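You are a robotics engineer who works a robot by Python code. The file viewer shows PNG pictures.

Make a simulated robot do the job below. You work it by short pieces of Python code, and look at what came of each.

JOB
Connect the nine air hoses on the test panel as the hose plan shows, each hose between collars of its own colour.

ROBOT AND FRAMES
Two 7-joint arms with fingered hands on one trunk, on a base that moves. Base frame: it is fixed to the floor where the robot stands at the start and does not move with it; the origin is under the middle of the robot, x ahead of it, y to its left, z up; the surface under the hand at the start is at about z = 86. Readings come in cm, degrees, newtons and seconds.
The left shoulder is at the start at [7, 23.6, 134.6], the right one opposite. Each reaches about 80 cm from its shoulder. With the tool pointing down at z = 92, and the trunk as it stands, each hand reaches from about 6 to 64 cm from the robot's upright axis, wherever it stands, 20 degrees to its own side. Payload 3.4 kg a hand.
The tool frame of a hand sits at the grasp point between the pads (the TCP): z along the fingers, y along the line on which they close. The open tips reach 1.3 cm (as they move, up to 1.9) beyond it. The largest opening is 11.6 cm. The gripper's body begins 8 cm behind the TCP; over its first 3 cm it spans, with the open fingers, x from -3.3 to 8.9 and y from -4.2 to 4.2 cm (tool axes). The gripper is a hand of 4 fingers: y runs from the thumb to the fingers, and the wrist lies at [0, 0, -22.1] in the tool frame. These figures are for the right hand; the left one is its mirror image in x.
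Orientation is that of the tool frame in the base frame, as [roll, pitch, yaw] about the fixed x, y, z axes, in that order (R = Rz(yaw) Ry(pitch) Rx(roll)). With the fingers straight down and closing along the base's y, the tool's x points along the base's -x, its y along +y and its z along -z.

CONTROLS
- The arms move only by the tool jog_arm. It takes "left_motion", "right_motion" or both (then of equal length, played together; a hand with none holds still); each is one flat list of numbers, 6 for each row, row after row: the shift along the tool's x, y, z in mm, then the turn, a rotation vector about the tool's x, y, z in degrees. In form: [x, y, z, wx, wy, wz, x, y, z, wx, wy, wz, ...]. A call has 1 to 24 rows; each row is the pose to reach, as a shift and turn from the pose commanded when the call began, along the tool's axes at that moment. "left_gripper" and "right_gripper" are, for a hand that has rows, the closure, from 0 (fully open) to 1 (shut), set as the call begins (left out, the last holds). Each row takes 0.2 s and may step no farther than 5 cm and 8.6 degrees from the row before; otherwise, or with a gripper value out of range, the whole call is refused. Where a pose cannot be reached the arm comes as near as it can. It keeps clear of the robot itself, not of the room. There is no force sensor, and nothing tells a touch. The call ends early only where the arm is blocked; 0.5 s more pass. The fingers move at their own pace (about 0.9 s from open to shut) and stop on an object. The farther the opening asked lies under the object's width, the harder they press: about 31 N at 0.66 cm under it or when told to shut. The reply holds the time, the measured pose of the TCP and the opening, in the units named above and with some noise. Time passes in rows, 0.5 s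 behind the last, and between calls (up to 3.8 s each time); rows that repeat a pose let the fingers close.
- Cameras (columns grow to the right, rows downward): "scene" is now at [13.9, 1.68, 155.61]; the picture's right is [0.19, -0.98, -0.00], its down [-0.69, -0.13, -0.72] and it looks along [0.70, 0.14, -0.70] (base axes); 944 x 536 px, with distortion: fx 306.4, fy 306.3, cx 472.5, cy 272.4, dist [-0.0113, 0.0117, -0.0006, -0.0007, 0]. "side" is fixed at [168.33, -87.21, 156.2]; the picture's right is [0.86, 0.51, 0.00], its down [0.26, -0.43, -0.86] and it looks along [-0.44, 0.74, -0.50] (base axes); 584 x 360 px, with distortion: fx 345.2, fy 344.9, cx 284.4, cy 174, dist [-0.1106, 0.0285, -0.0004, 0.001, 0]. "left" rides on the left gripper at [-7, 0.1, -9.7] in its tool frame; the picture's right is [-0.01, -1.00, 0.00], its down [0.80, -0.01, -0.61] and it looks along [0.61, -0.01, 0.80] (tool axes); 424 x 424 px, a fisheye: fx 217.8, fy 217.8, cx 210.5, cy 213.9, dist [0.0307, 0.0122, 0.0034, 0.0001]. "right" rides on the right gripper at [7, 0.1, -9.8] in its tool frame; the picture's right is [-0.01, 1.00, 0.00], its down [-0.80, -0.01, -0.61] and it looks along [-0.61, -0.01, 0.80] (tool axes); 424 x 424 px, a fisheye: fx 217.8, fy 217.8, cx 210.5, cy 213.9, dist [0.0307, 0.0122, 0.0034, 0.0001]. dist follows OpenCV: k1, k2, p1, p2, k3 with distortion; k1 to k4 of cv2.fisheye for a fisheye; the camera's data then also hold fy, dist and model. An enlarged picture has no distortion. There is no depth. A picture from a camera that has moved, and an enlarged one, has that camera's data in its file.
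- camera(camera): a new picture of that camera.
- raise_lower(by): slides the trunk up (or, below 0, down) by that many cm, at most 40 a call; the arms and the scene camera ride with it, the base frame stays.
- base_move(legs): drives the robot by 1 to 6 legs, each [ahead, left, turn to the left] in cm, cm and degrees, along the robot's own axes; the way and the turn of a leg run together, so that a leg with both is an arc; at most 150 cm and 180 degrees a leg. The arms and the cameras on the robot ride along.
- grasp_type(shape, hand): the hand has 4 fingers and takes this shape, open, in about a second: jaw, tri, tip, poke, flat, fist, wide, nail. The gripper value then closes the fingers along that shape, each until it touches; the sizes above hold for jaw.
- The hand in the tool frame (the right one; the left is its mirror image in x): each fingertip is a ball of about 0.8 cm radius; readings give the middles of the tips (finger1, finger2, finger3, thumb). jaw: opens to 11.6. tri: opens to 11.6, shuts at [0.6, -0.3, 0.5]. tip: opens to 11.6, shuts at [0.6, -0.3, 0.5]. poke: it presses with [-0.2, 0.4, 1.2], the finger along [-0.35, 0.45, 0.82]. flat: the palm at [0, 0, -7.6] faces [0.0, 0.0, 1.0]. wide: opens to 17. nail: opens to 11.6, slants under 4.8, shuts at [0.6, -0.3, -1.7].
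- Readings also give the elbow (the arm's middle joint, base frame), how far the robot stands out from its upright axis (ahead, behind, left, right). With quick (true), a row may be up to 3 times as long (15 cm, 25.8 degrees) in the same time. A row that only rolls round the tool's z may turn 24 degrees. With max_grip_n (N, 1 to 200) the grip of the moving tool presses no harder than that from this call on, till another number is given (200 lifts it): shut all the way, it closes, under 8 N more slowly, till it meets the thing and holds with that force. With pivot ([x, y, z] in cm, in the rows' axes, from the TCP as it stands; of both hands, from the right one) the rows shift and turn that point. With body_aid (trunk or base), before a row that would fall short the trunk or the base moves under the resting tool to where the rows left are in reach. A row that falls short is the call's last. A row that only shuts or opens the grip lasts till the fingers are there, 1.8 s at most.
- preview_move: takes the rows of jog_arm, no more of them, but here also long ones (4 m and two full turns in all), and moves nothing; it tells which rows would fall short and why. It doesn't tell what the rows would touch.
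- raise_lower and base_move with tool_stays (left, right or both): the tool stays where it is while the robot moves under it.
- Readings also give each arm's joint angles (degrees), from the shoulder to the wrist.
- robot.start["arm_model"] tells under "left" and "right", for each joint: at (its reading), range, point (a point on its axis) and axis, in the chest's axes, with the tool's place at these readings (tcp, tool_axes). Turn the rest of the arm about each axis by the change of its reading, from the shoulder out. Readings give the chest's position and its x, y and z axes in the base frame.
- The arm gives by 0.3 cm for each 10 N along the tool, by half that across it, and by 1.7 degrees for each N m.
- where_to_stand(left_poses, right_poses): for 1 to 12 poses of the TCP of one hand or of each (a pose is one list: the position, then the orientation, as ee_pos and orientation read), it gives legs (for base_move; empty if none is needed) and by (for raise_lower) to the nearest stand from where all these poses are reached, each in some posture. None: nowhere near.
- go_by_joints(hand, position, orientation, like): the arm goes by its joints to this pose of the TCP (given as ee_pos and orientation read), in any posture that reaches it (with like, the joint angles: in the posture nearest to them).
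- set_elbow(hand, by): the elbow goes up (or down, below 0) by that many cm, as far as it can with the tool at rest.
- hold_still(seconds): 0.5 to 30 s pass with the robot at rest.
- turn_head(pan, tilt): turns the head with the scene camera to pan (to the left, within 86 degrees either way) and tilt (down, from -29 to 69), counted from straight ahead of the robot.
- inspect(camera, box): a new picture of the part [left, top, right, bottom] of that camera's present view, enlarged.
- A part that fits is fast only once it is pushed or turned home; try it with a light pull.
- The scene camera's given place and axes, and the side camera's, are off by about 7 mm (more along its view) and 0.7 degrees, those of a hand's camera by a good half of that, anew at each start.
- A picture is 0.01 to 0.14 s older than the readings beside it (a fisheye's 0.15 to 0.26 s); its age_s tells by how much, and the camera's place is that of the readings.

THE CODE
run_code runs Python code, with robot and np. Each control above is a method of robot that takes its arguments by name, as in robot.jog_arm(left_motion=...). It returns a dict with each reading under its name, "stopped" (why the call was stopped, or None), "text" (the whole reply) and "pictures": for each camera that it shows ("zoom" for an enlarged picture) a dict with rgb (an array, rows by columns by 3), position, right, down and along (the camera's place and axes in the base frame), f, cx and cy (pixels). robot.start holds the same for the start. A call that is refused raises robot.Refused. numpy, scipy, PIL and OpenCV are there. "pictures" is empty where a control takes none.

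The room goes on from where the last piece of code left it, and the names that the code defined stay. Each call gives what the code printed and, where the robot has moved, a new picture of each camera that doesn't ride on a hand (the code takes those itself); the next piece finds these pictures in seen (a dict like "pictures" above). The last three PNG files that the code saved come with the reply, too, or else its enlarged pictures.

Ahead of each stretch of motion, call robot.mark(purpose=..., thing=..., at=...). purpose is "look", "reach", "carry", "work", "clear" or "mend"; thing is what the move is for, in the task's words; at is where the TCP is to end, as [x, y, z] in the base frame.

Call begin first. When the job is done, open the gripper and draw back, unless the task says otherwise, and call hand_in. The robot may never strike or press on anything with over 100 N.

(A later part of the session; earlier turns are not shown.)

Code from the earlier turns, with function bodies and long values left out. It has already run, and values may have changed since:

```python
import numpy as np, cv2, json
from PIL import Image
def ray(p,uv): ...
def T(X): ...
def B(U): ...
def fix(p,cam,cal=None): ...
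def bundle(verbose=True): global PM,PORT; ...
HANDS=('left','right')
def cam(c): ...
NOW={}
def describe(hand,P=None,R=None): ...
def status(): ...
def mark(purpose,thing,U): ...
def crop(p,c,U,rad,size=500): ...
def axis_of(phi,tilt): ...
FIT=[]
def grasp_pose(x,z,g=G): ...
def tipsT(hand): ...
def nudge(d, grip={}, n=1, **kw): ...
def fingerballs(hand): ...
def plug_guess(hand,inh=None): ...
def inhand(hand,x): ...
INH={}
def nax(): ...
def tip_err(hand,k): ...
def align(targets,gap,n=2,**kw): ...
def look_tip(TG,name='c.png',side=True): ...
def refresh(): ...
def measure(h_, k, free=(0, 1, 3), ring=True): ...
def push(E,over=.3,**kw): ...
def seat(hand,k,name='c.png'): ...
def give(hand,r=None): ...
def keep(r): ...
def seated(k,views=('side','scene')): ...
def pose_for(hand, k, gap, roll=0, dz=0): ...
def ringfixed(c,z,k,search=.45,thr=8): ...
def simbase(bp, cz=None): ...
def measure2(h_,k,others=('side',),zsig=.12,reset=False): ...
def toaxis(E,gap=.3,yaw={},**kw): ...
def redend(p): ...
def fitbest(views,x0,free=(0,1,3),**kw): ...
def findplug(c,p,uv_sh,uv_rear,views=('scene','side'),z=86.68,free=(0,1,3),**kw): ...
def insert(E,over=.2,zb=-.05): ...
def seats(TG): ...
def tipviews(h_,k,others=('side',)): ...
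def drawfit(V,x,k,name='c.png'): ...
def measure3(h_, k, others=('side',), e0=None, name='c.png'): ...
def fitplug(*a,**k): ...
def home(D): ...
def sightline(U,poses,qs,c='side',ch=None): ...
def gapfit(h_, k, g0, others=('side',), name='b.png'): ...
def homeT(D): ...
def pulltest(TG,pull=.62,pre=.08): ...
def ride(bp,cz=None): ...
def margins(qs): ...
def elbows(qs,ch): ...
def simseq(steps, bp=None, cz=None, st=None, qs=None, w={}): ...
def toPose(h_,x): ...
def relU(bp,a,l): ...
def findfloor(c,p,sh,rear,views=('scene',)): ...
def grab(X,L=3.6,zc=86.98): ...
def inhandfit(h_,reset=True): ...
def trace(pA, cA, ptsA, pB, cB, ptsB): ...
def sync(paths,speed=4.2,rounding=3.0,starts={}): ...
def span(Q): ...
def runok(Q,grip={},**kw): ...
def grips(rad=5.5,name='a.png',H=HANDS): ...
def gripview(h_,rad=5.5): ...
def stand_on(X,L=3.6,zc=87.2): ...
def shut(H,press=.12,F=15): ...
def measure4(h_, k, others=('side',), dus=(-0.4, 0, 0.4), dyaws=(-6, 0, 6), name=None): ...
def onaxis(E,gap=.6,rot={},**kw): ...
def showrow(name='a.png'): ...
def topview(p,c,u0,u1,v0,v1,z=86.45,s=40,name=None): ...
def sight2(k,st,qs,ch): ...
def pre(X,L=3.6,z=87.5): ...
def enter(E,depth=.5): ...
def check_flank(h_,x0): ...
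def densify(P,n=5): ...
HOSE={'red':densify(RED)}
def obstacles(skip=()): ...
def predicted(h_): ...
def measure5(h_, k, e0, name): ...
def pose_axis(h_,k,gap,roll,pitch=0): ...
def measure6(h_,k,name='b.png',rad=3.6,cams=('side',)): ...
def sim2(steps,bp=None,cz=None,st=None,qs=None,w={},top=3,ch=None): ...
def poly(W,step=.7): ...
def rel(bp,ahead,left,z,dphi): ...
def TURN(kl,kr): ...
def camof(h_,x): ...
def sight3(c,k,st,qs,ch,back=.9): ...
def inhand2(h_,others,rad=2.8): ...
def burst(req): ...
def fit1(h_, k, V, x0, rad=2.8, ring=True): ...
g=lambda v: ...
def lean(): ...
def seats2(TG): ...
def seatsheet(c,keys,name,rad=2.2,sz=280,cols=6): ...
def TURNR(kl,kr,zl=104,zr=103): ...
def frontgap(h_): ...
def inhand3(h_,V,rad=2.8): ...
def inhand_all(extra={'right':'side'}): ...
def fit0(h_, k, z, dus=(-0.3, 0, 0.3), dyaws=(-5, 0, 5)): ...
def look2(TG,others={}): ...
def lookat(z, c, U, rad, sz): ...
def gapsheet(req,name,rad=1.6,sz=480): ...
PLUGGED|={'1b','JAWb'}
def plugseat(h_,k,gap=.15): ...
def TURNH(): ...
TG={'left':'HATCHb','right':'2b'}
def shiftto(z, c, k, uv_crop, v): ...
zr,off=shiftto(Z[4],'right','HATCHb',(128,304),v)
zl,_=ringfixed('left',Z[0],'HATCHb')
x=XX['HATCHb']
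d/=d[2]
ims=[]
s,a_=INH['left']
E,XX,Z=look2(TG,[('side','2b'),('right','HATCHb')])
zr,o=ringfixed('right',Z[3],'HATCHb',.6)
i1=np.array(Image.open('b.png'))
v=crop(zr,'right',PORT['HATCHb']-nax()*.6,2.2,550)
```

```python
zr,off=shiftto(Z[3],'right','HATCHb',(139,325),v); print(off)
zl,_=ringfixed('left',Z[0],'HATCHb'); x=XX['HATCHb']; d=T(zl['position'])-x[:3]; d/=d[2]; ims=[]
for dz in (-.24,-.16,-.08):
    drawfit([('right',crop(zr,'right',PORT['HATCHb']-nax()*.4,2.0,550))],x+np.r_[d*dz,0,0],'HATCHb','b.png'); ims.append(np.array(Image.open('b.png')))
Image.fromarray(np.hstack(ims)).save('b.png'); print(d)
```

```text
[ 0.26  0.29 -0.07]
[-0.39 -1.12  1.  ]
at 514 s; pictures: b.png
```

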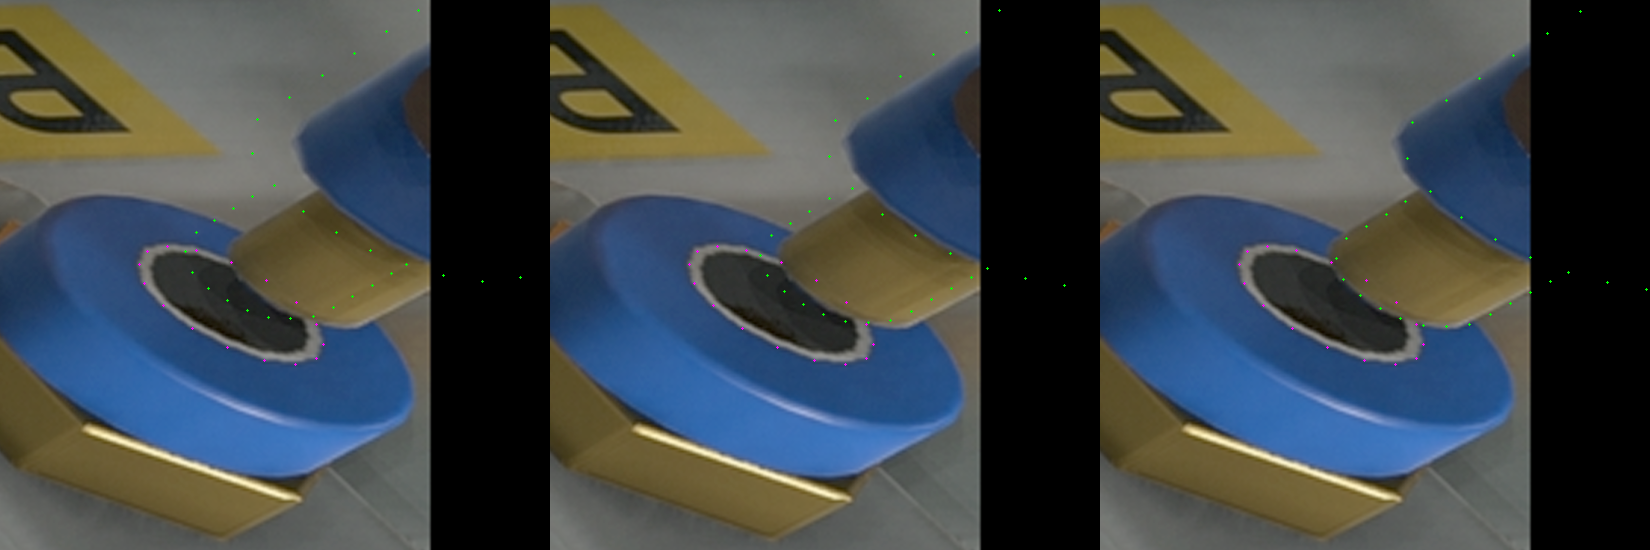

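```python
E={'left':np.array([-.03,-.35,.07]),'right':np.array([.12,-.26,-.03])}
P0={h_:NOW[h_][0].copy() for h_ in HANDS}; d={}
for h_,e in E.items():
    lat=-e*[1,0,1]; d[h_]=[lat,lat+[0,-e[1]-.05,0],lat+[0,-e[1]+.25,0],lat+[0,-e[1]+.55,0]]
nudge(d); print({h_:NOW[h_][0]-P0[h_] for h_ in HANDS},'lean',lean(),frontgap('left'),frontgap('right'))
```

```text
{'left': array([ 0.06,  0.73, -0.12]), 'right': array([-0.08,  0.44,  0.06])} lean 1.6 2.4 2.29
at 516 s; pictures: scene, side
```

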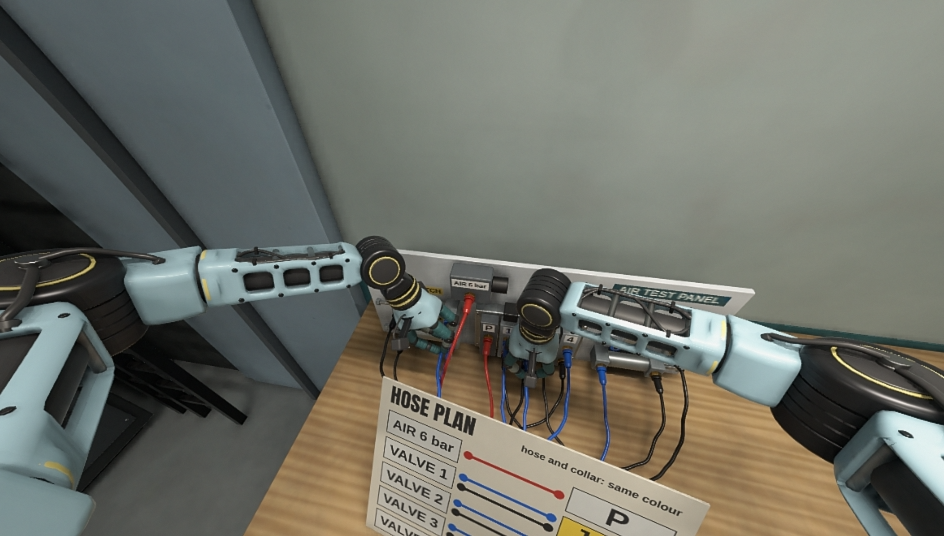

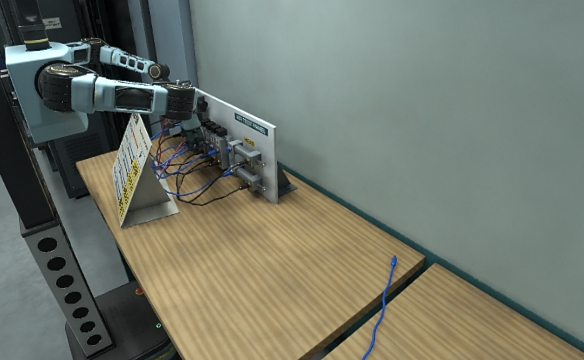

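```python
seats2(TG)
```

```text
at 516 s; pictures: c.png
```

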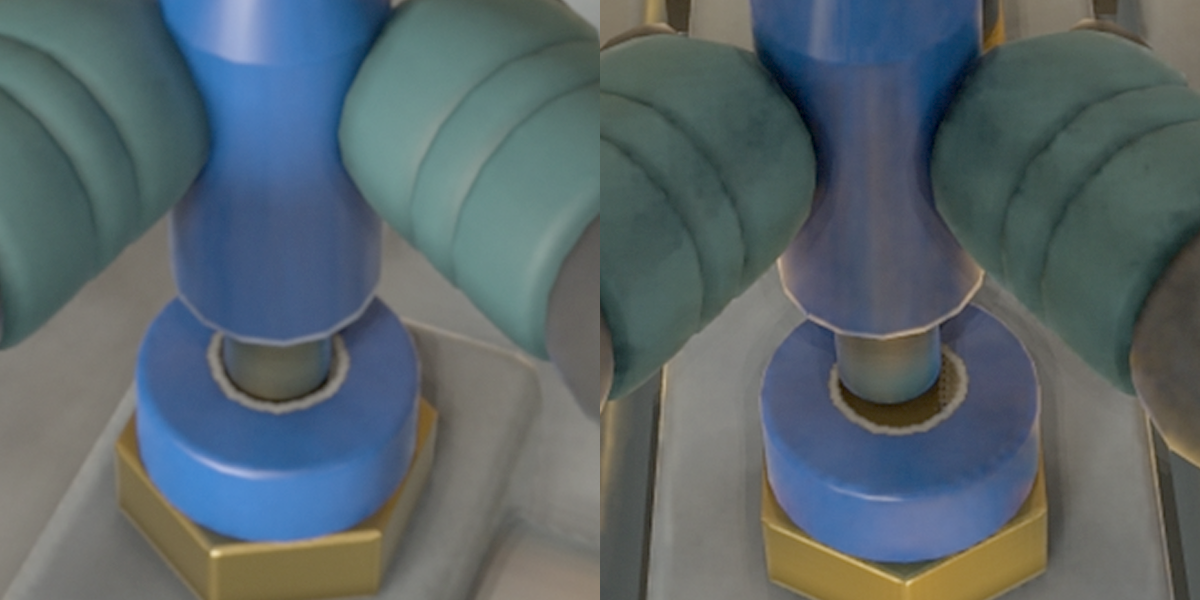

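```python
mark('mend','blue hose plug at valve 2',NOW['right'][0]+np.array([-.06,-.15,.14]))
P0={h_:NOW[h_][0].copy() for h_ in HANDS}
nudge({'right':[[0,-.35,0],[-.03,-.55,.07],[-.06,-.56,.14]],'left':[[0,.1,0],[0,.25,0],[0,.35,0]]})
print({h_:NOW[h_][0]-P0[h_] for h_ in HANDS},'lean',lean(),frontgap('left'),frontgap('right'))
```

```text
{'left': array([-0.02,  0.36,  0.1 ]), 'right': array([ 0.11, -0.39,  0.06])} lean 1.1 2.4 2.21
at 517 s; pictures: scene, side
```

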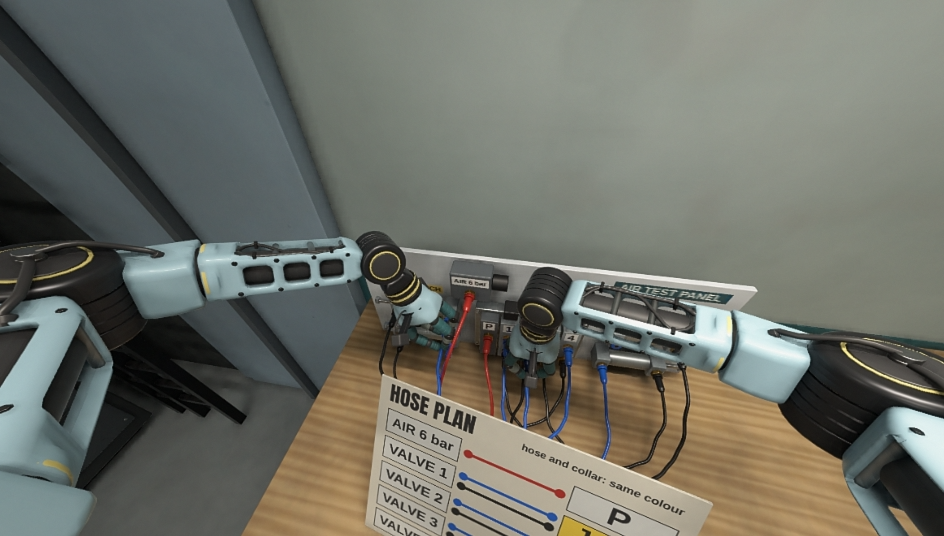

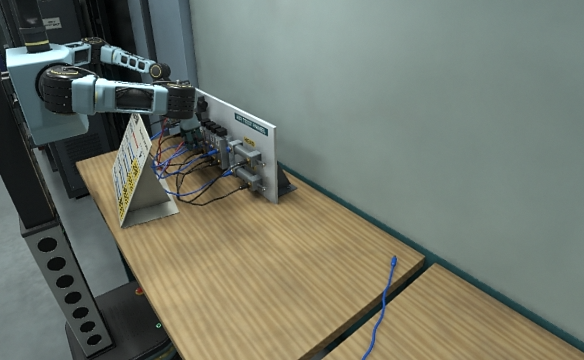

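```python
seats2(TG); E,XX,Z=look2({'right':'2b'},[('side','2b')])
```

```text
right 2b err [-0.07  0.07  0.14] ang [102.38  -0.72] sc 0.27 ring [0.09 0.05 0.06] inhand [-3.72  0.1   0.94]
at 517 s; pictures: c.png, a.png, b.png
```

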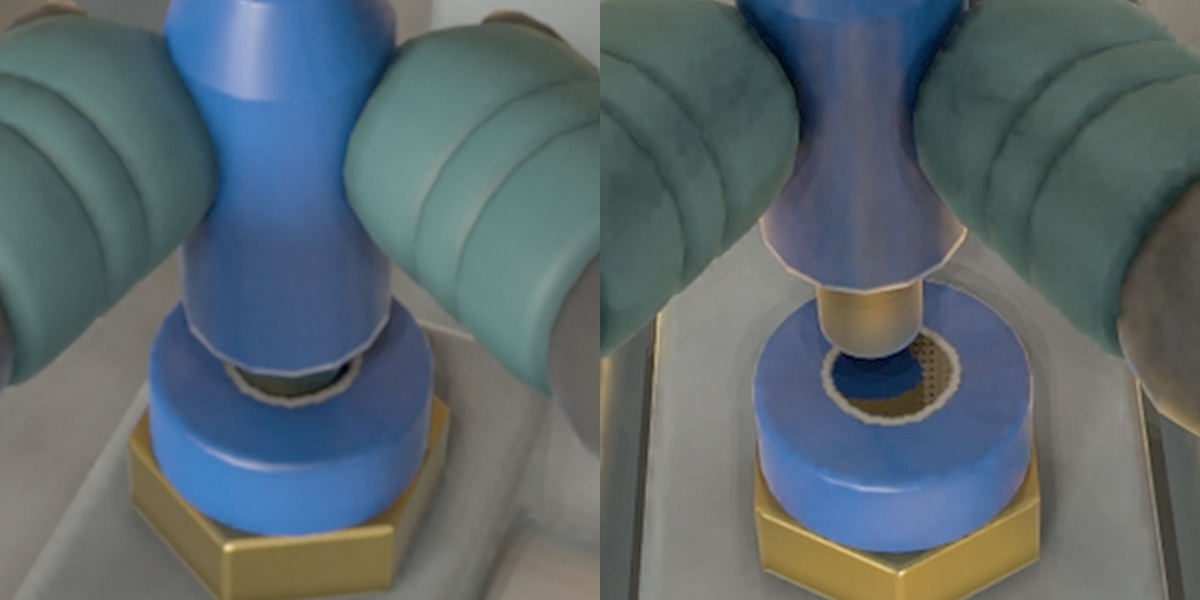

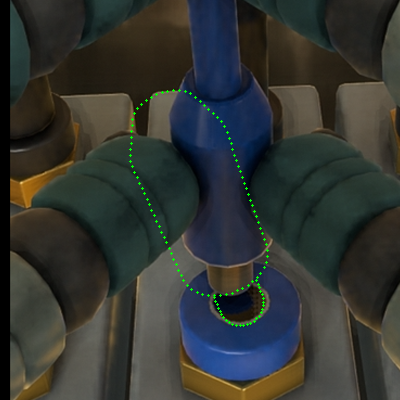

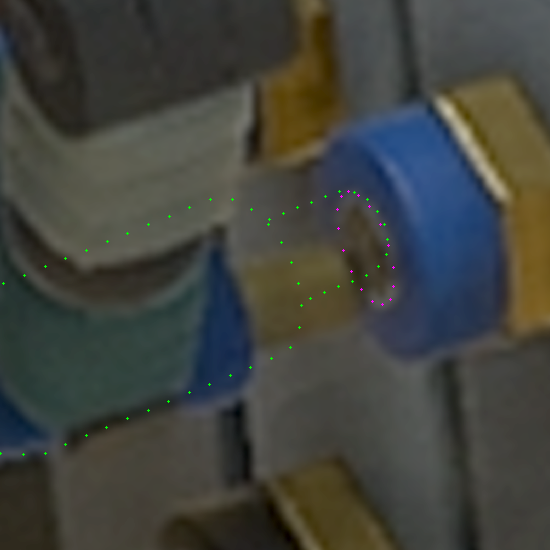

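```python
zr,o=ringfixed('right',Z[0],'2b'); V=[('right',zr),('side',Z[1])]; best=None
for t in (-3,-7,-11):
    for dz in (-.12,-.22):
        a_=axis_of(90.3,t); x0=np.r_[PORT['2b']+[.14,-.28,dz]-1.2*a_,90.3,t]
        x,s=fitplug(V,x0,free=(0,1,2,3,4),sigmas=(.03,.02),rad=2.8,occl=fingerballs('right'),prior=(x0,np.array([.3,.3,.3,3,5]))); FIT.pop()
        print(x[:3]+1.2*axis_of(*x[3:])-PORT['2b'],x[3:],s)
        if best is None or s>best[1]: best=(x,s)
x=best[0]; drawfit([(c,crop(v_,c,PORT['2b']-nax()*1.4,2.8,700)) for c,v_ in V],x,'2b','b.png')
P,R=NOW['right'+'c']; print(R.T@(x[:3]-P+o),R.T@axis_of(*x[3:]))
```

```text
[ 0.12 -0.19 -0.22] [89.94 -2.38] 0.24
[ 0.12 -0.19 -0.22] [89.96 -2.36] 0.24
[ 0.12 -0.27 -0.18] [89.84 -3.74] 0.21
[ 0.12 -0.18 -0.22] [89.88 -2.42] 0.23
[ 0.12 -0.27 -0.18] [89.85 -3.79] 0.2
[ 0.12 -0.27 -0.18] [89.88 -3.86] 0.21
[-3.4   0.16  1.25] [-0.99  0.05  0.11]
at 517 s; pictures: b.png
```

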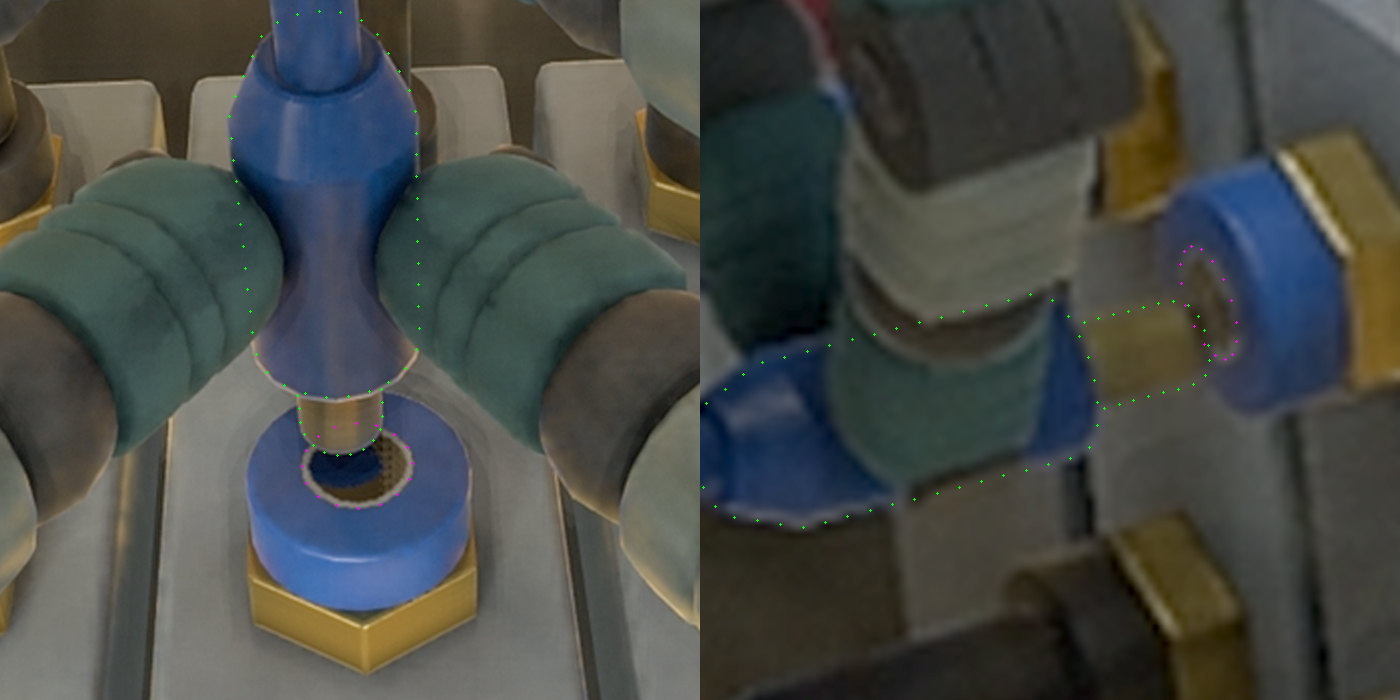

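```python
mark('work','blue hose plugs into valve 2 and HATCH',NOW['right'][0]+np.array([-.12,1.1,.26]))
P0={h_:NOW[h_][0].copy() for h_ in HANDS}
nudge({'right':[[-.13,0,.26],[-.14,.2,.26],[-.14,.55,.26],[-.14,.95,.25],[-.14,1.2,.24]],'left':[[0,0,0],[0,0,0],[0,.05,0],[0,.15,0],[0,.25,0]]})
print({h_:NOW[h_][0]-P0[h_] for h_ in HANDS},'lean',lean(),frontgap('left'),frontgap('right'))
```

```text
{'left': array([-0.02,  0.04, -0.01]), 'right': array([-0.17,  0.96,  0.34])} lean 3.2 2.4 1.8599999999999999
at 518 s; pictures: scene, side
```

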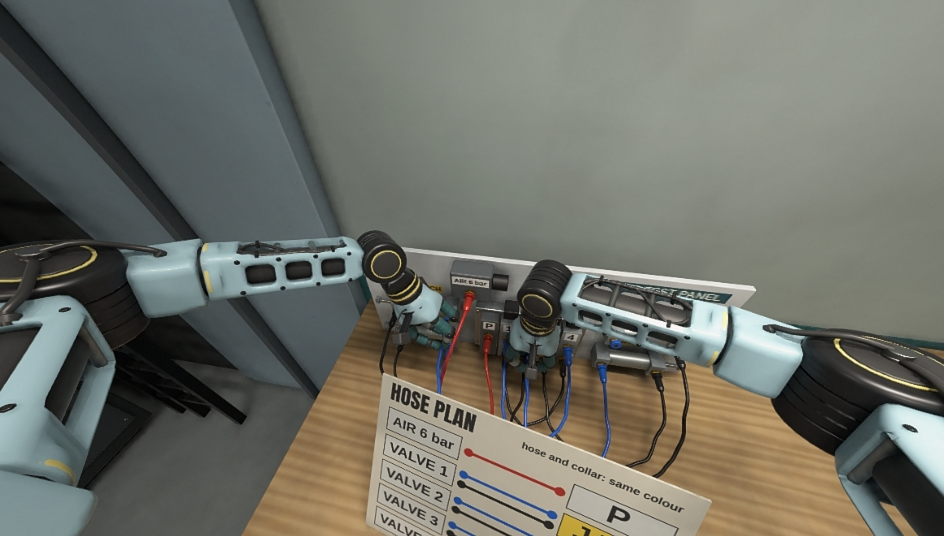

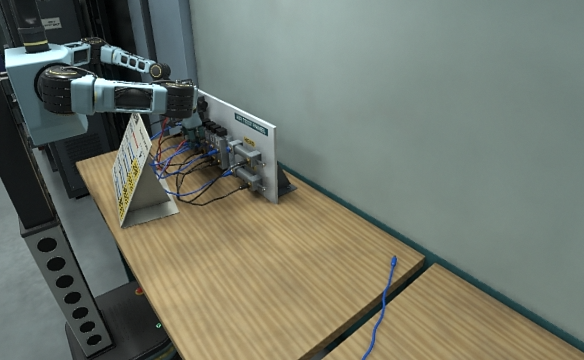

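```python
seats2(TG); status()
```

```text
left [ 55.11  24.14 102.36  91.26   1.42 -21.88] w 0.69 elb [ 25.81   2.94 131.41] q [88.5, 51.1, -105.4, 101.6, 99.7, -56.2, -43.0]
right [72.44 23.81 99.06 87.42  4.07  0.01] w 0.55 elb [ 99.11   8.64 126.48] q [77.0, 19.9, -94.4, 88.0, 74.2, -79.5, -18.2]
base [ 68.41 -24.21  89.  ] chest z 132.91 t 518.0
at 518 s; pictures: c.png
```

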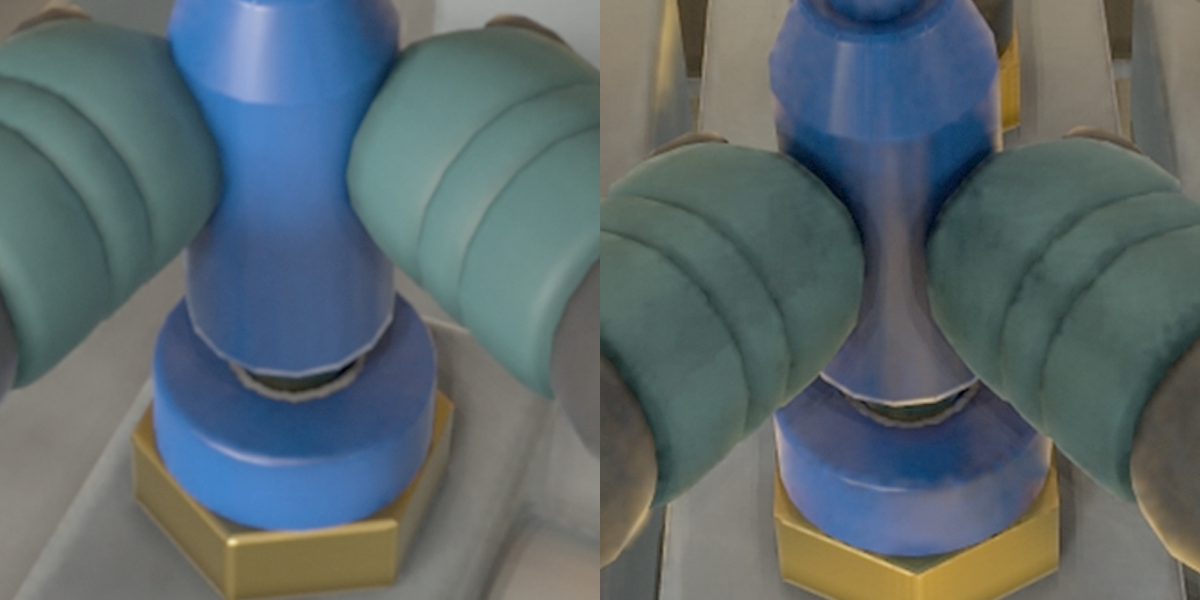

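```python
mark('work','press blue hose plug home in HATCH; regrip at valve 2',NOW['left'][0]+[0,.5,0])
P0={h_:NOW[h_][0].copy() for h_ in HANDS}
nudge({'left':[[0,.15,0],[0,.45,0],[0,.8,0],[0,1.05,0]],'right':[[0,-.2,0],[0,-.3,-.3],[0,-.33,-.7],[0,-.33,-.85]]},grip={'right':.84})
print({h_:NOW[h_][0]-P0[h_] for h_ in HANDS},'lean',lean(),frontgap('left'),frontgap('right'))
```

```text
{'left': array([-0.04,  1.24,  0.03]), 'right': array([-0.22, -0.04, -0.93])} lean 0.6000000000000001 2.19 3.51
at 519 s; pictures: scene, side
```

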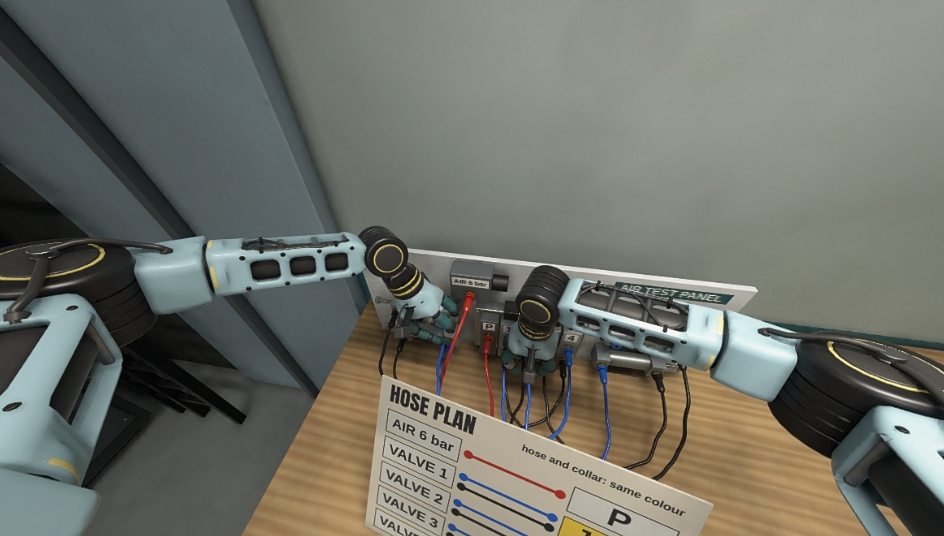

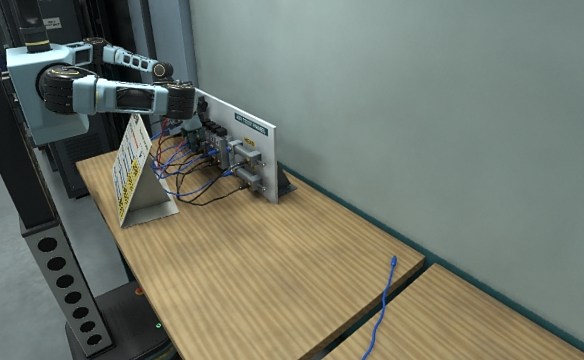

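```python
seats2(TG); status()
```

```text
left [ 55.06  25.38 102.39  91.27   1.48 -21.93] w 0.64 elb [ 26.13   3.83 131.53] q [88.2, 50.0, -104.6, 99.1, 100.7, -56.9, -44.4]
right [72.22 23.77 98.13 87.34  3.92 -0.09] w 1.85 elb [ 99.56   8.72 126.17] q [76.2, 19.7, -94.9, 88.1, 73.2, -78.9, -17.4]
base [ 68.4  -24.19  89.  ] chest z 132.77 t 519.4
at 521 s; pictures: c.png
```

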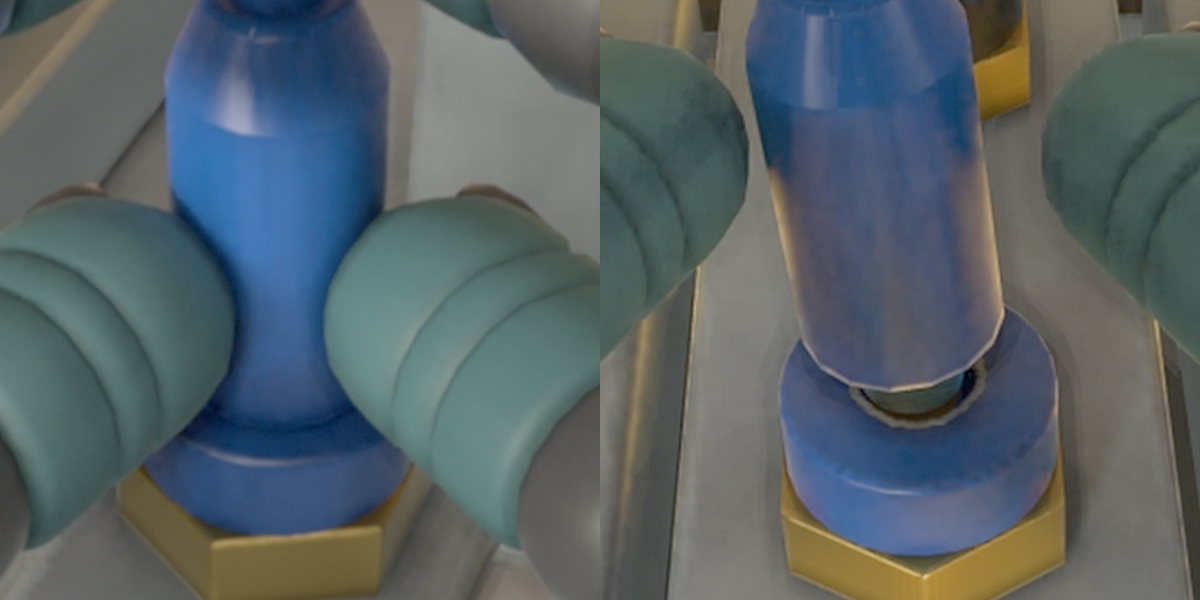

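```python
mark('work','light pull on blue hose plug in HATCH; grip plug at valve 2',NOW['left'][0])
P0={h_:NOW[h_][0].copy() for h_ in HANDS}
nudge({'right':[[0,0,0]]*2},grip={'right':1},max_grip_n=22); l1=lean()
nudge({'left':[[0,-.2,0],[0,-.36,0]]})
print({h_:NOW[h_][0]-P0[h_] for h_ in HANDS},'lean',l1,lean(),frontgap('left'),frontgap('right'))
```

```text
{'left': array([-0.01, -0.07,  0.05]), 'right': array([0.04, 0.01, 0.03])} lean 0.7999999999999998 0.3999999999999999 2.19 2.2800000000000002
at 523 s; pictures: scene, side
```

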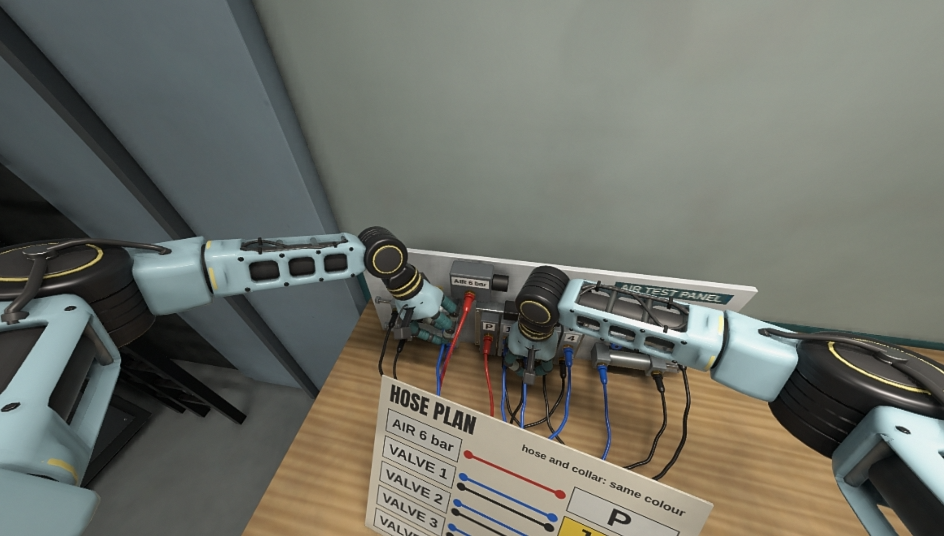

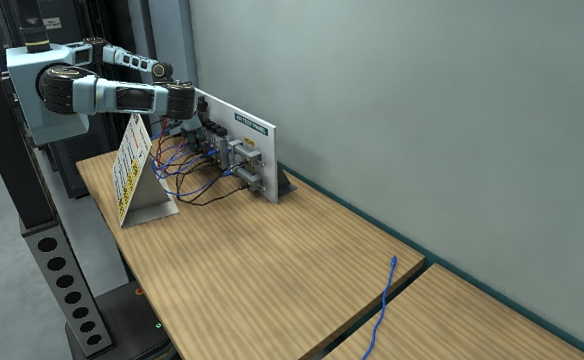

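```python
seats2(TG)
```

```text
at 525 s; pictures: c.png
```

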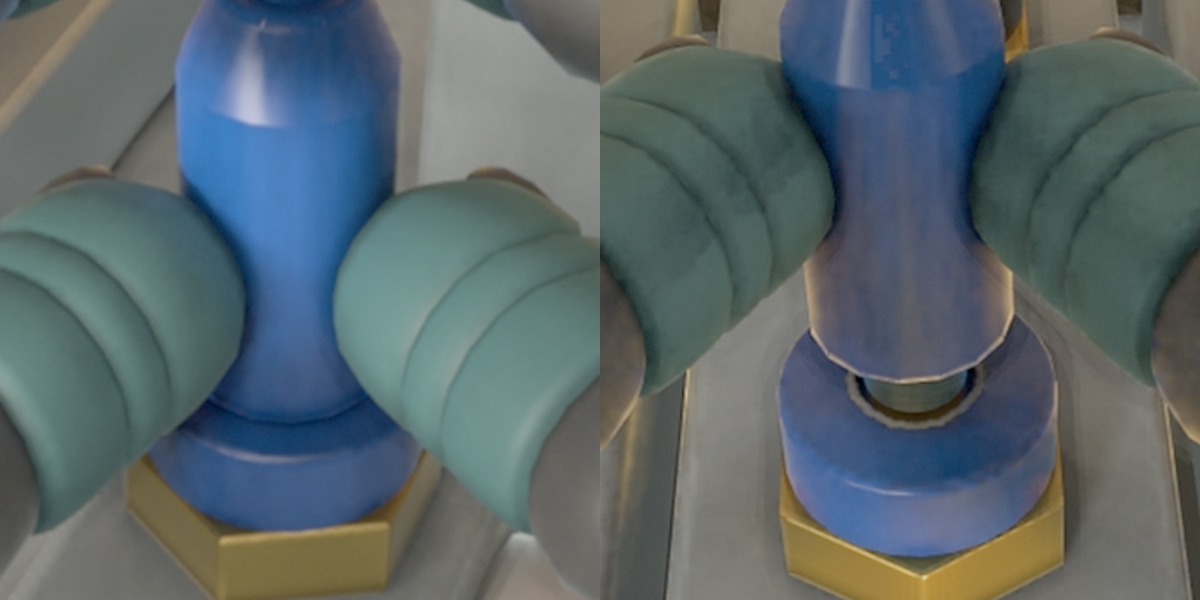

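```python
mark('work','press blue hose plug home in valve 2',NOW['right'][0]+[0,.7,.1])
homeT({'right':[-.08,1.45,.12],'left':[0,.6,0]}); print('lean',lean(),frontgap('left'),frontgap('right'))
```

```text
right moved [0.08 0.57 0.14] asked [-0.08, 1.45, 0.12] [[1.9, 0.72, 0.54], [-1.85, 1.22, 0.43], [-1.9, -1.06, 0.45], [1.87, -0.96, 0.59]] 0.18
left moved [0.04 0.09 0.03] asked [0, 0.6, 0] [[-1.84, 0.69, 0.26], [1.91, 0.97, 0.33], [1.88, -1.22, 0.39], [-1.94, -0.63, 0.31]] 0.64
chest [-0.   -0.63 -0.04]
lean 5.1 2.19 2.2800000000000002
at 526 s; pictures: scene, side
```

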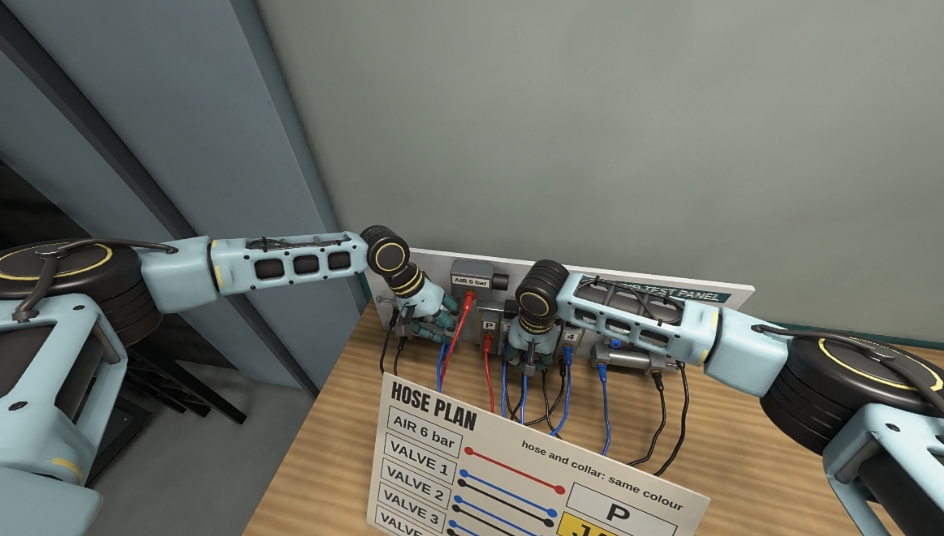

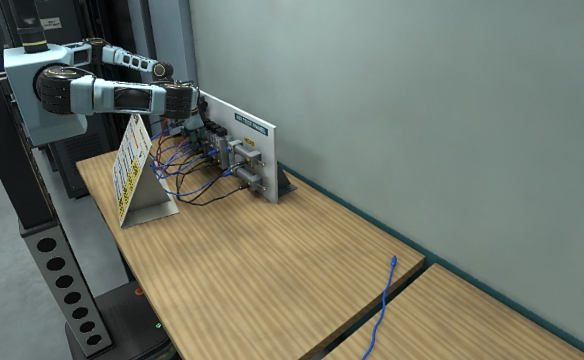

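```python
seats2(TG)
```

```text
at 528 s; pictures: c.png
```

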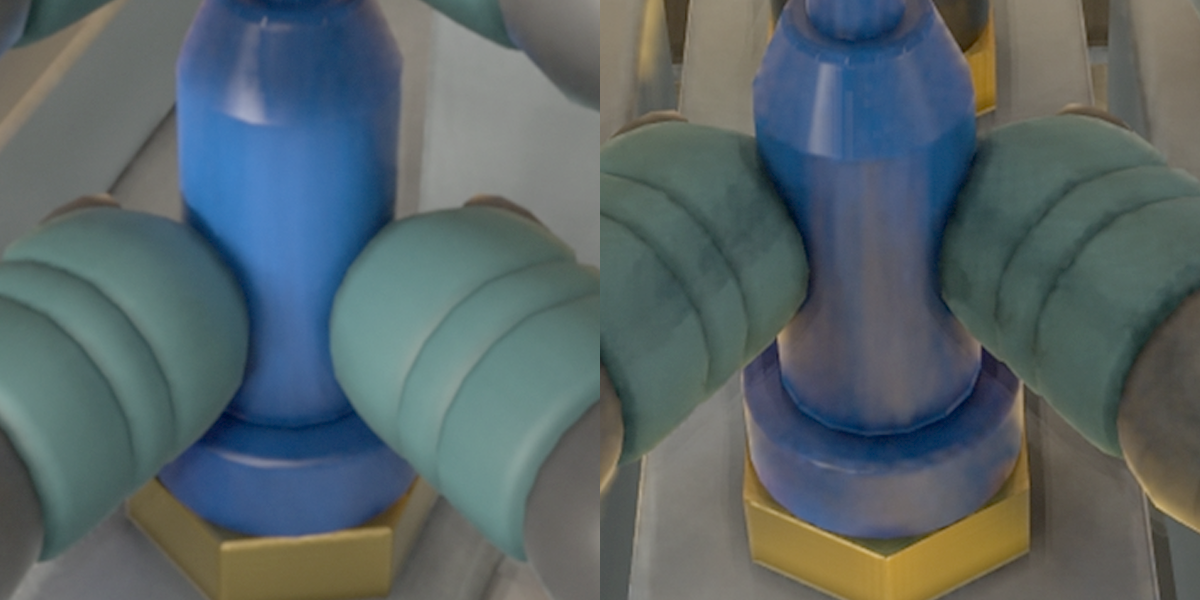

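```python
mark('work','light pull on blue hose plugs in valve 2 and HATCH',NOW['right'][0])
P0={h_:NOW[h_][0].copy() for h_ in HANDS}
nudge({'left':[[0,-.35,0],[0,-.7,0],[0,-.95,0]],'right':[[0,-.45,0],[0,-.95,0],[0,-1.28,0]]})
print({h_:NOW[h_][0]-P0[h_] for h_ in HANDS},'lean',lean(),frontgap('left'),frontgap('right'))
```

```text
{'left': array([-0.15, -0.2 ,  0.03]), 'right': array([-0.1 , -0.04, -0.08])} lean -1.8999999999999995 1.94 2.2800000000000002
at 529 s; pictures: scene, side
```

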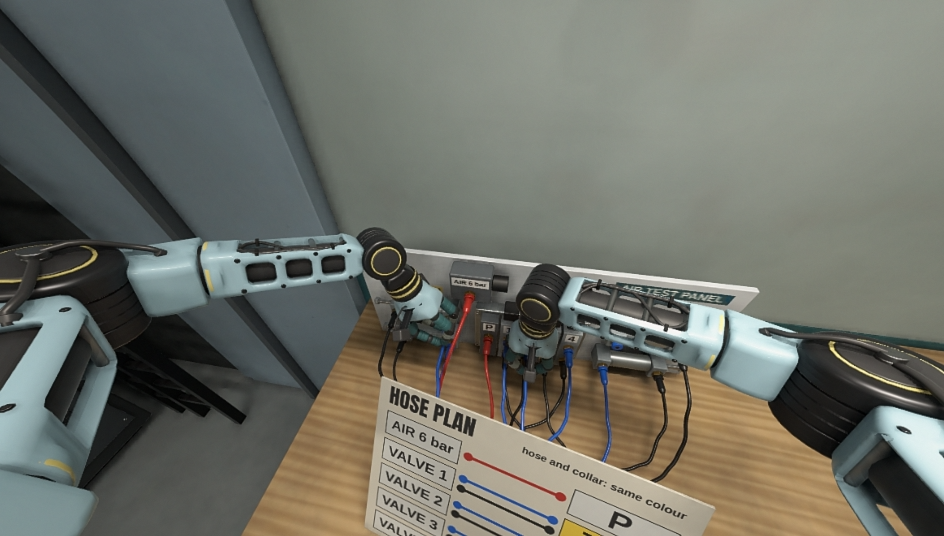

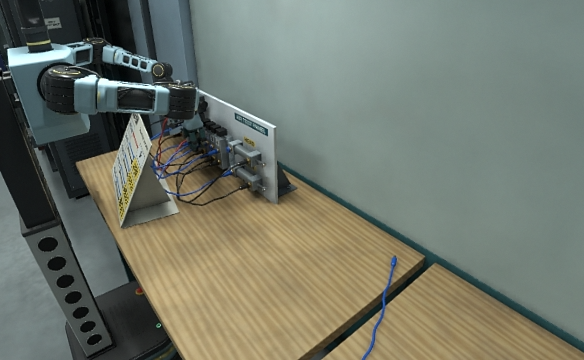

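```python
seats2(TG); FIT.clear(); pS=cam('side'); ps=cam('scene')
b3f=findplug('side',pS,(394,259),(392,269),views=('side',)); showrow(); status()
PLUGGED|={'2b','HATCHb'}
HOSE['b2']=poly([[72.4,24.5,97.8],[72.3,18,97.2],[70,9,96],[63,4,96],[56,7,98],[54.5,13,100],[55.3,19,101.2],[55.4,25,101.5]])
cur=describe('left'); upl=-NOW['left'][1][:,2]
RET={'left':[np.r_[cur[:3]+upl*3+[0,-.7,0],cur[3:]],[51.5,23,109,92,1,-14],[51,20.5,116,98,0,-4],[53,17.5,120,105,0,0]],
     'right':[[72.4,23.7,101.5,88,3,0],[73,21.8,106.5,88,1,0],[82,18,112.5,60,0,0],[97,12,117,15,0,0]]}
st,qs,ch=sim2([RET],w={'left':2.4,'right':1.9},top=8)
```

```text
[152.49  43.81  86.68 118.33   0.  ] 0.42
left [ 54.94  25.21 102.5   91.36   1.79 -21.85] w 0.61 elb [ 25.65   3.42 131.51] q [88.2, 51.0, -104.4, 101.0, 99.5, -56.6, -43.3]
right [72.24 24.31 98.23 87.38  4.01 -0.01] w 0.18 elb [ 99.19   8.64 126.47] q [76.1, 19.8, -94.5, 88.0, 72.9, -79.1, -17.7]
base [ 68.4  -24.16  89.  ] chest z 132.83 t 529.2
left/link/AIR 0.5@0; left/link/red 0.5@0; left/tip/AIR 0.7@0; left/tip/red 0.7@0; right/tip/2b 0.8@0; right/tip/1b 1.3@0; left/tip/HATCHb 1.4@0; right/tip/b2 1.4@0; left/cam/sign 5.4@0; left/tip/sign 7.5@9; both// 8.4@0 | n 14
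    span max 44.4
    {'left': ([113, 48, -100, 113, 107, -91, -10], 'min 23@j6'), 'right': ([90, 76, -77, 127, 98, -100, 36], 'min 14@j6')} {'left': array([ 27.,   2., 141.]), 'right': array([118.,  -9., 133.])}
at 529 s; pictures: c.png, a.png
```

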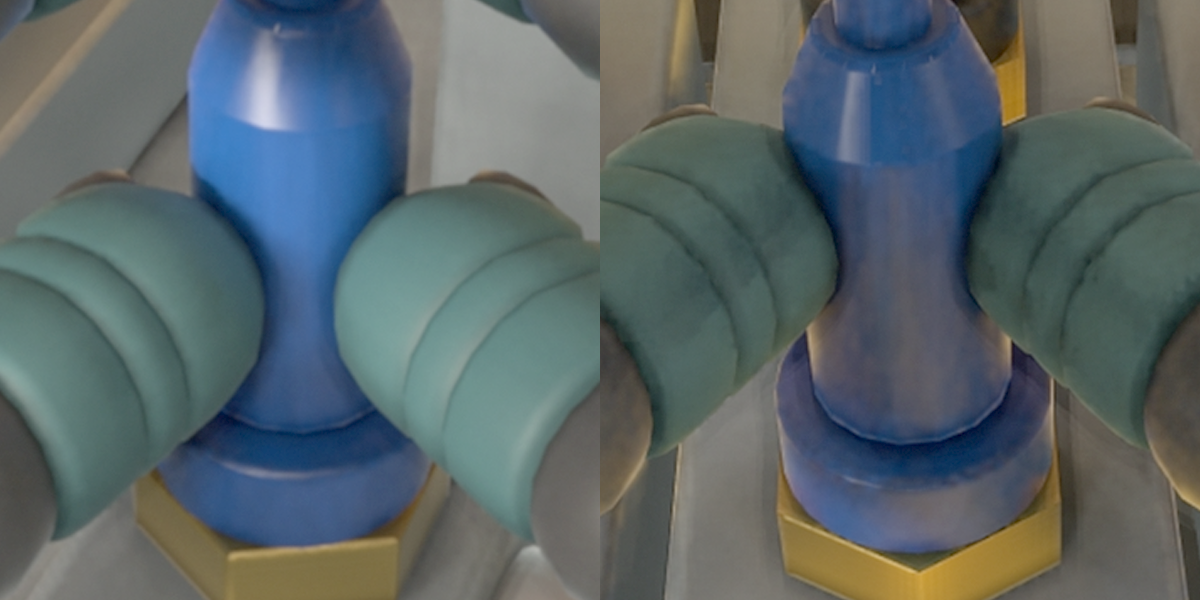

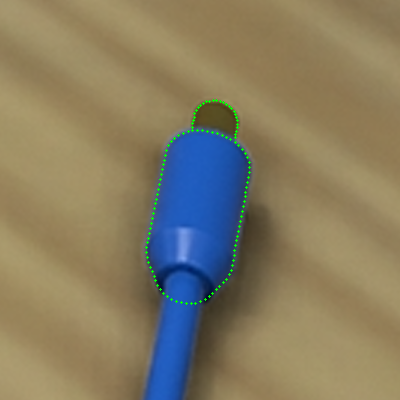

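```python
RET['left'][0]=np.r_[cur[:3]+upl*3+[-.3,-.9,0],cur[3:]]
xf=b3f.copy(); xn=np.array([166.3,-11,86.68,271,0]); stand=(125,-25.5,20)
PICK={'left':[[157,28,106,85],grasp_pose(xf,88.6,1.7)],'right':[[167,-16,103,282],grasp_pose(xn,88.6,1.7)]}
st,qs,ch=sim2([RET,('ride',stand),PICK,{'left':[grasp_pose(xf,87.2,1.7)],'right':[grasp_pose(xn,87.2,1.7)]}],w={'left':1.9,'right':1.9})
gl,gr=grasp_pose(xf,93,1.7),grasp_pose(xn,93,1.7)
LIFT={'left':[gl+[.6,-1.8,0,-2],[157,24,104,112],rel(stand,43.5,12,110,90)],'right':[gr+[0,.3,0,3],[169,-21,103,283],rel(stand,41.5,-36,109,-90)]}
INH['left']=(np.array([3.55,.15,.8]),np.array([1,0,.05])); INH['right']=(np.array([-3.5,.15,.87]),np.array([-1,.02,.07]))
def TURN3(rl=-6,rr=14):
    a,b=pose_axis('left','3b',.85,rl,-1),pose_axis('right','HEADb',.85,rr,-1)
    return {'left':[[a[0]-1.5,19.5,107.5,165,0,0],[a[0]-1,20.3,104.5,125,0,rl*.5],[a[0],21.3,a[2]+2.5,96,1,rl],a],'right':[[111,18,108.5,12,0,0],[99,19,107,52,0,rr*.5],[b[0]+1,21.3,b[2]+2,86,2,rr],b]}
for s_ in [(86,-24,90),(82,-24,90)]:
    s2,q2,c2=sim2([LIFT,('ride',s_),TURN3()],st=st,qs=dict(qs),w={'left':1.1,'right':1.1},top=8)
    print(sight3('side','3b',s2,q2,c2),sight3('side','HEADb',s2,q2,c2),sight3('left','HEADb',s2,q2,c2),sight3('right','3b',s2,q2,c2))
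```

```text
left/link/red 0.8@0; left/link/AIR 0.8@0; right/tip/2b 0.8@0; left/cam/sign 5.3@0; left/tip/sign 7.5@9; both// 8.6@0 | n 14
    span max 44.4
    {'left': ([113, 48, -100, 113, 107, -91, -10], 'min 23@j6'), 'right': ([90, 76, -77, 127, 98, -100, 36], 'min 14@j6')} {'left': array([ 27.,   2., 141.]), 'right': array([118.,  -9., 133.])}
('ride', (125, -25.5, 20)) {'left': array([158.4,   3.8, 120. ,  36. ,   0. ,   0. ]), 'right': array([169. , -39.2, 117. , 306. ,  -0. ,   0. ])}
left/elbow/plate 20.4@9; left/upper/plate 21.9@9; left/fore/plate 22.7@9; left/upper/sign 32.7@0; left/elbow/sign 41.4@8; both// 27.9@6 | n 14
    span max 49.5
    {'left': ([72, 50, -112, 39, 113, -59, -7], 'min 34@j3'), 'right': ([64, 4, -97, 66, 69, -73, 86], 'min 26@j2')} {'left': array([134.,  23., 126.]), 'right': array([162., -36., 121.])}
left/elbow/plate 23.1@0; left/upper/plate 24.6@0; left/fore/plate 25.4@0; left/upper/sign 32.7@0; left/elbow/sign 42.6@0; both// 31.9@0 | n 1
    span max 49.5
    {'left': ([69, 47, -111, 33, 114, -58, -9], 'min 31@j4'), 'right': ([63, 3, -97, 64, 69, -71, 85], 'min 25@j2')} {'left': array([135.,  22., 124.]), 'right': array([162., -36., 120.])}
left/IK/ -67.5@13; right/IK/ -27.0@13; left/fore/sign 2.3@0; left/elbow/sign 4.0@0; left/upper/sign 5.5@0; left/fore/solen 8.2@1; left/fore/valves 9.9@1; left/fore/caps 10.5@1; right/upper/sign 21.4@0; right/elbow/sign 24.6@0; both// 20.8@13 | n 14
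    span max 48.9
    {'left': ([78, -23, -90, 62, 62, -52, 54], 'min 0@j2'), 'right': ([-66, 73, -7, 2, 164, -64, -39], 'min 0@j1')} {'left': array([ 59.,   6., 128.]), 'right': array([118., -25., 127.])}
('ride', (86, -24, 90)) {'left': array([178.9,   2.4, 110. , 111. ,   0. ,   0. ]), 'right': array([194.3, -43.1, 109. , 291. ,  -0. ,   0. ])}
right/IK/ -12.4@37; left/IK/ -3.0@17; left/tip/2b 0.5@37; left/tip/b2 0.8@37; left/tip/4b 1.3@37; left/link/2b 1.4@37; left/tip/b4 1.7@37; left/link/b2 1.7@37; left/elbow/sign 6.4@5; left/cam/sign 6.8@34; both// 4.0@37 | n 38
    span max 47.5
    {'left': ([80, 36, -99, 98, 80, -70, -25], 'min 44@j6'), 'right': ([77, -20, 5, 2, 3, -87, -71], 'min 0@j4')} {'left': array([ 49.,   6., 128.]), 'right': array([101.,   9., 130.])}
('side', '3b', None, [('rtip', 0.1), ('llink', 0.3), ('ltip', 0.5), ('rlink', 0.6)]) ('side', 'HEADb', None, [('rlink', -0.9), ('rtip', 0.1), ('caps', 3.1), ('rpalm', 3.8)]) ('left', 'HEADb', array([-164.,   60.]), [('rtip', 0.1), ('llink', 0.5), ('rlink', 1.4), ('ltip', 3.0)]) ('right', '3b', array([114., -22.]), [('llink', -0.9), ('ltip', -0.7), ('rlink', -0.3), ('rtip', -0.1)])
left/IK/ -67.5@13; right/IK/ -27.0@13; left/fore/sign 2.3@0; left/elbow/sign 4.0@0; left/upper/sign 5.5@0; left/fore/solen 8.2@1; left/fore/valves 9.9@1; left/fore/caps 10.5@1; right/upper/sign 21.4@0; right/elbow/sign 24.6@0; both// 20.8@13 | n 14
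    span max 48.9
    {'left': ([78, -23, -90, 62, 62, -52, 54], 'min 0@j2'), 'right': ([-66, 73, -7, 2, 164, -64, -39], 'min 0@j1')} {'left': array([ 59.,   6., 128.]), 'right': array([118., -25., 127.])}
('ride', (82, -24, 90)) {'left': array([174.9,   2.4, 110. , 111. ,   0. ,   0. ]), 'right': array([190.3, -43.1, 109. , 291. ,  -0. ,   0. ])}
right/IK/ -13.4@36; left/IK/ -3.5@17; left/tip/2b 0.5@36; left/tip/b2 0.8@36; left/tip/4b 1.3@36; left/link/2b 1.4@36; left/tip/b4 1.7@36; left/link/b2 1.7@36; left/elbow/sign 5.2@6; left/upper/sign 6.7@6; both// 4.0@36 | n 37
    span max 47.5
    {'left': ([84, 28, -104, 94, 84, -67, -21], 'min 42@j3'), 'right': ([77, -15, 5, 2, 5, -88, -77], 'min 0@j4')} {'left': array([ 48.,   8., 130.]), 'right': array([ 99.,   9., 130.])}
('side', '3b', None, [('rtip', 0.1), ('llink', 0.3), ('ltip', 0.5), ('rlink', 0.6)]) ('side', 'HEADb', None, [('rlink', -0.9), ('rtip', 0.1), ('caps', 3.1), ('rpalm', 3.8)]) ('left', 'HEADb', array([-164.,   60.]), [('rtip', 0.1), ('llink', 0.5), ('rlink', 1.4), ('ltip', 3.0)]) ('right', '3b', array([114., -22.]), [('llink', -0.9), ('ltip', -0.7), ('rlink', -0.3), ('rtip', -0.1)])
at 529 s; pictures: none, as the robot has not moved
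```

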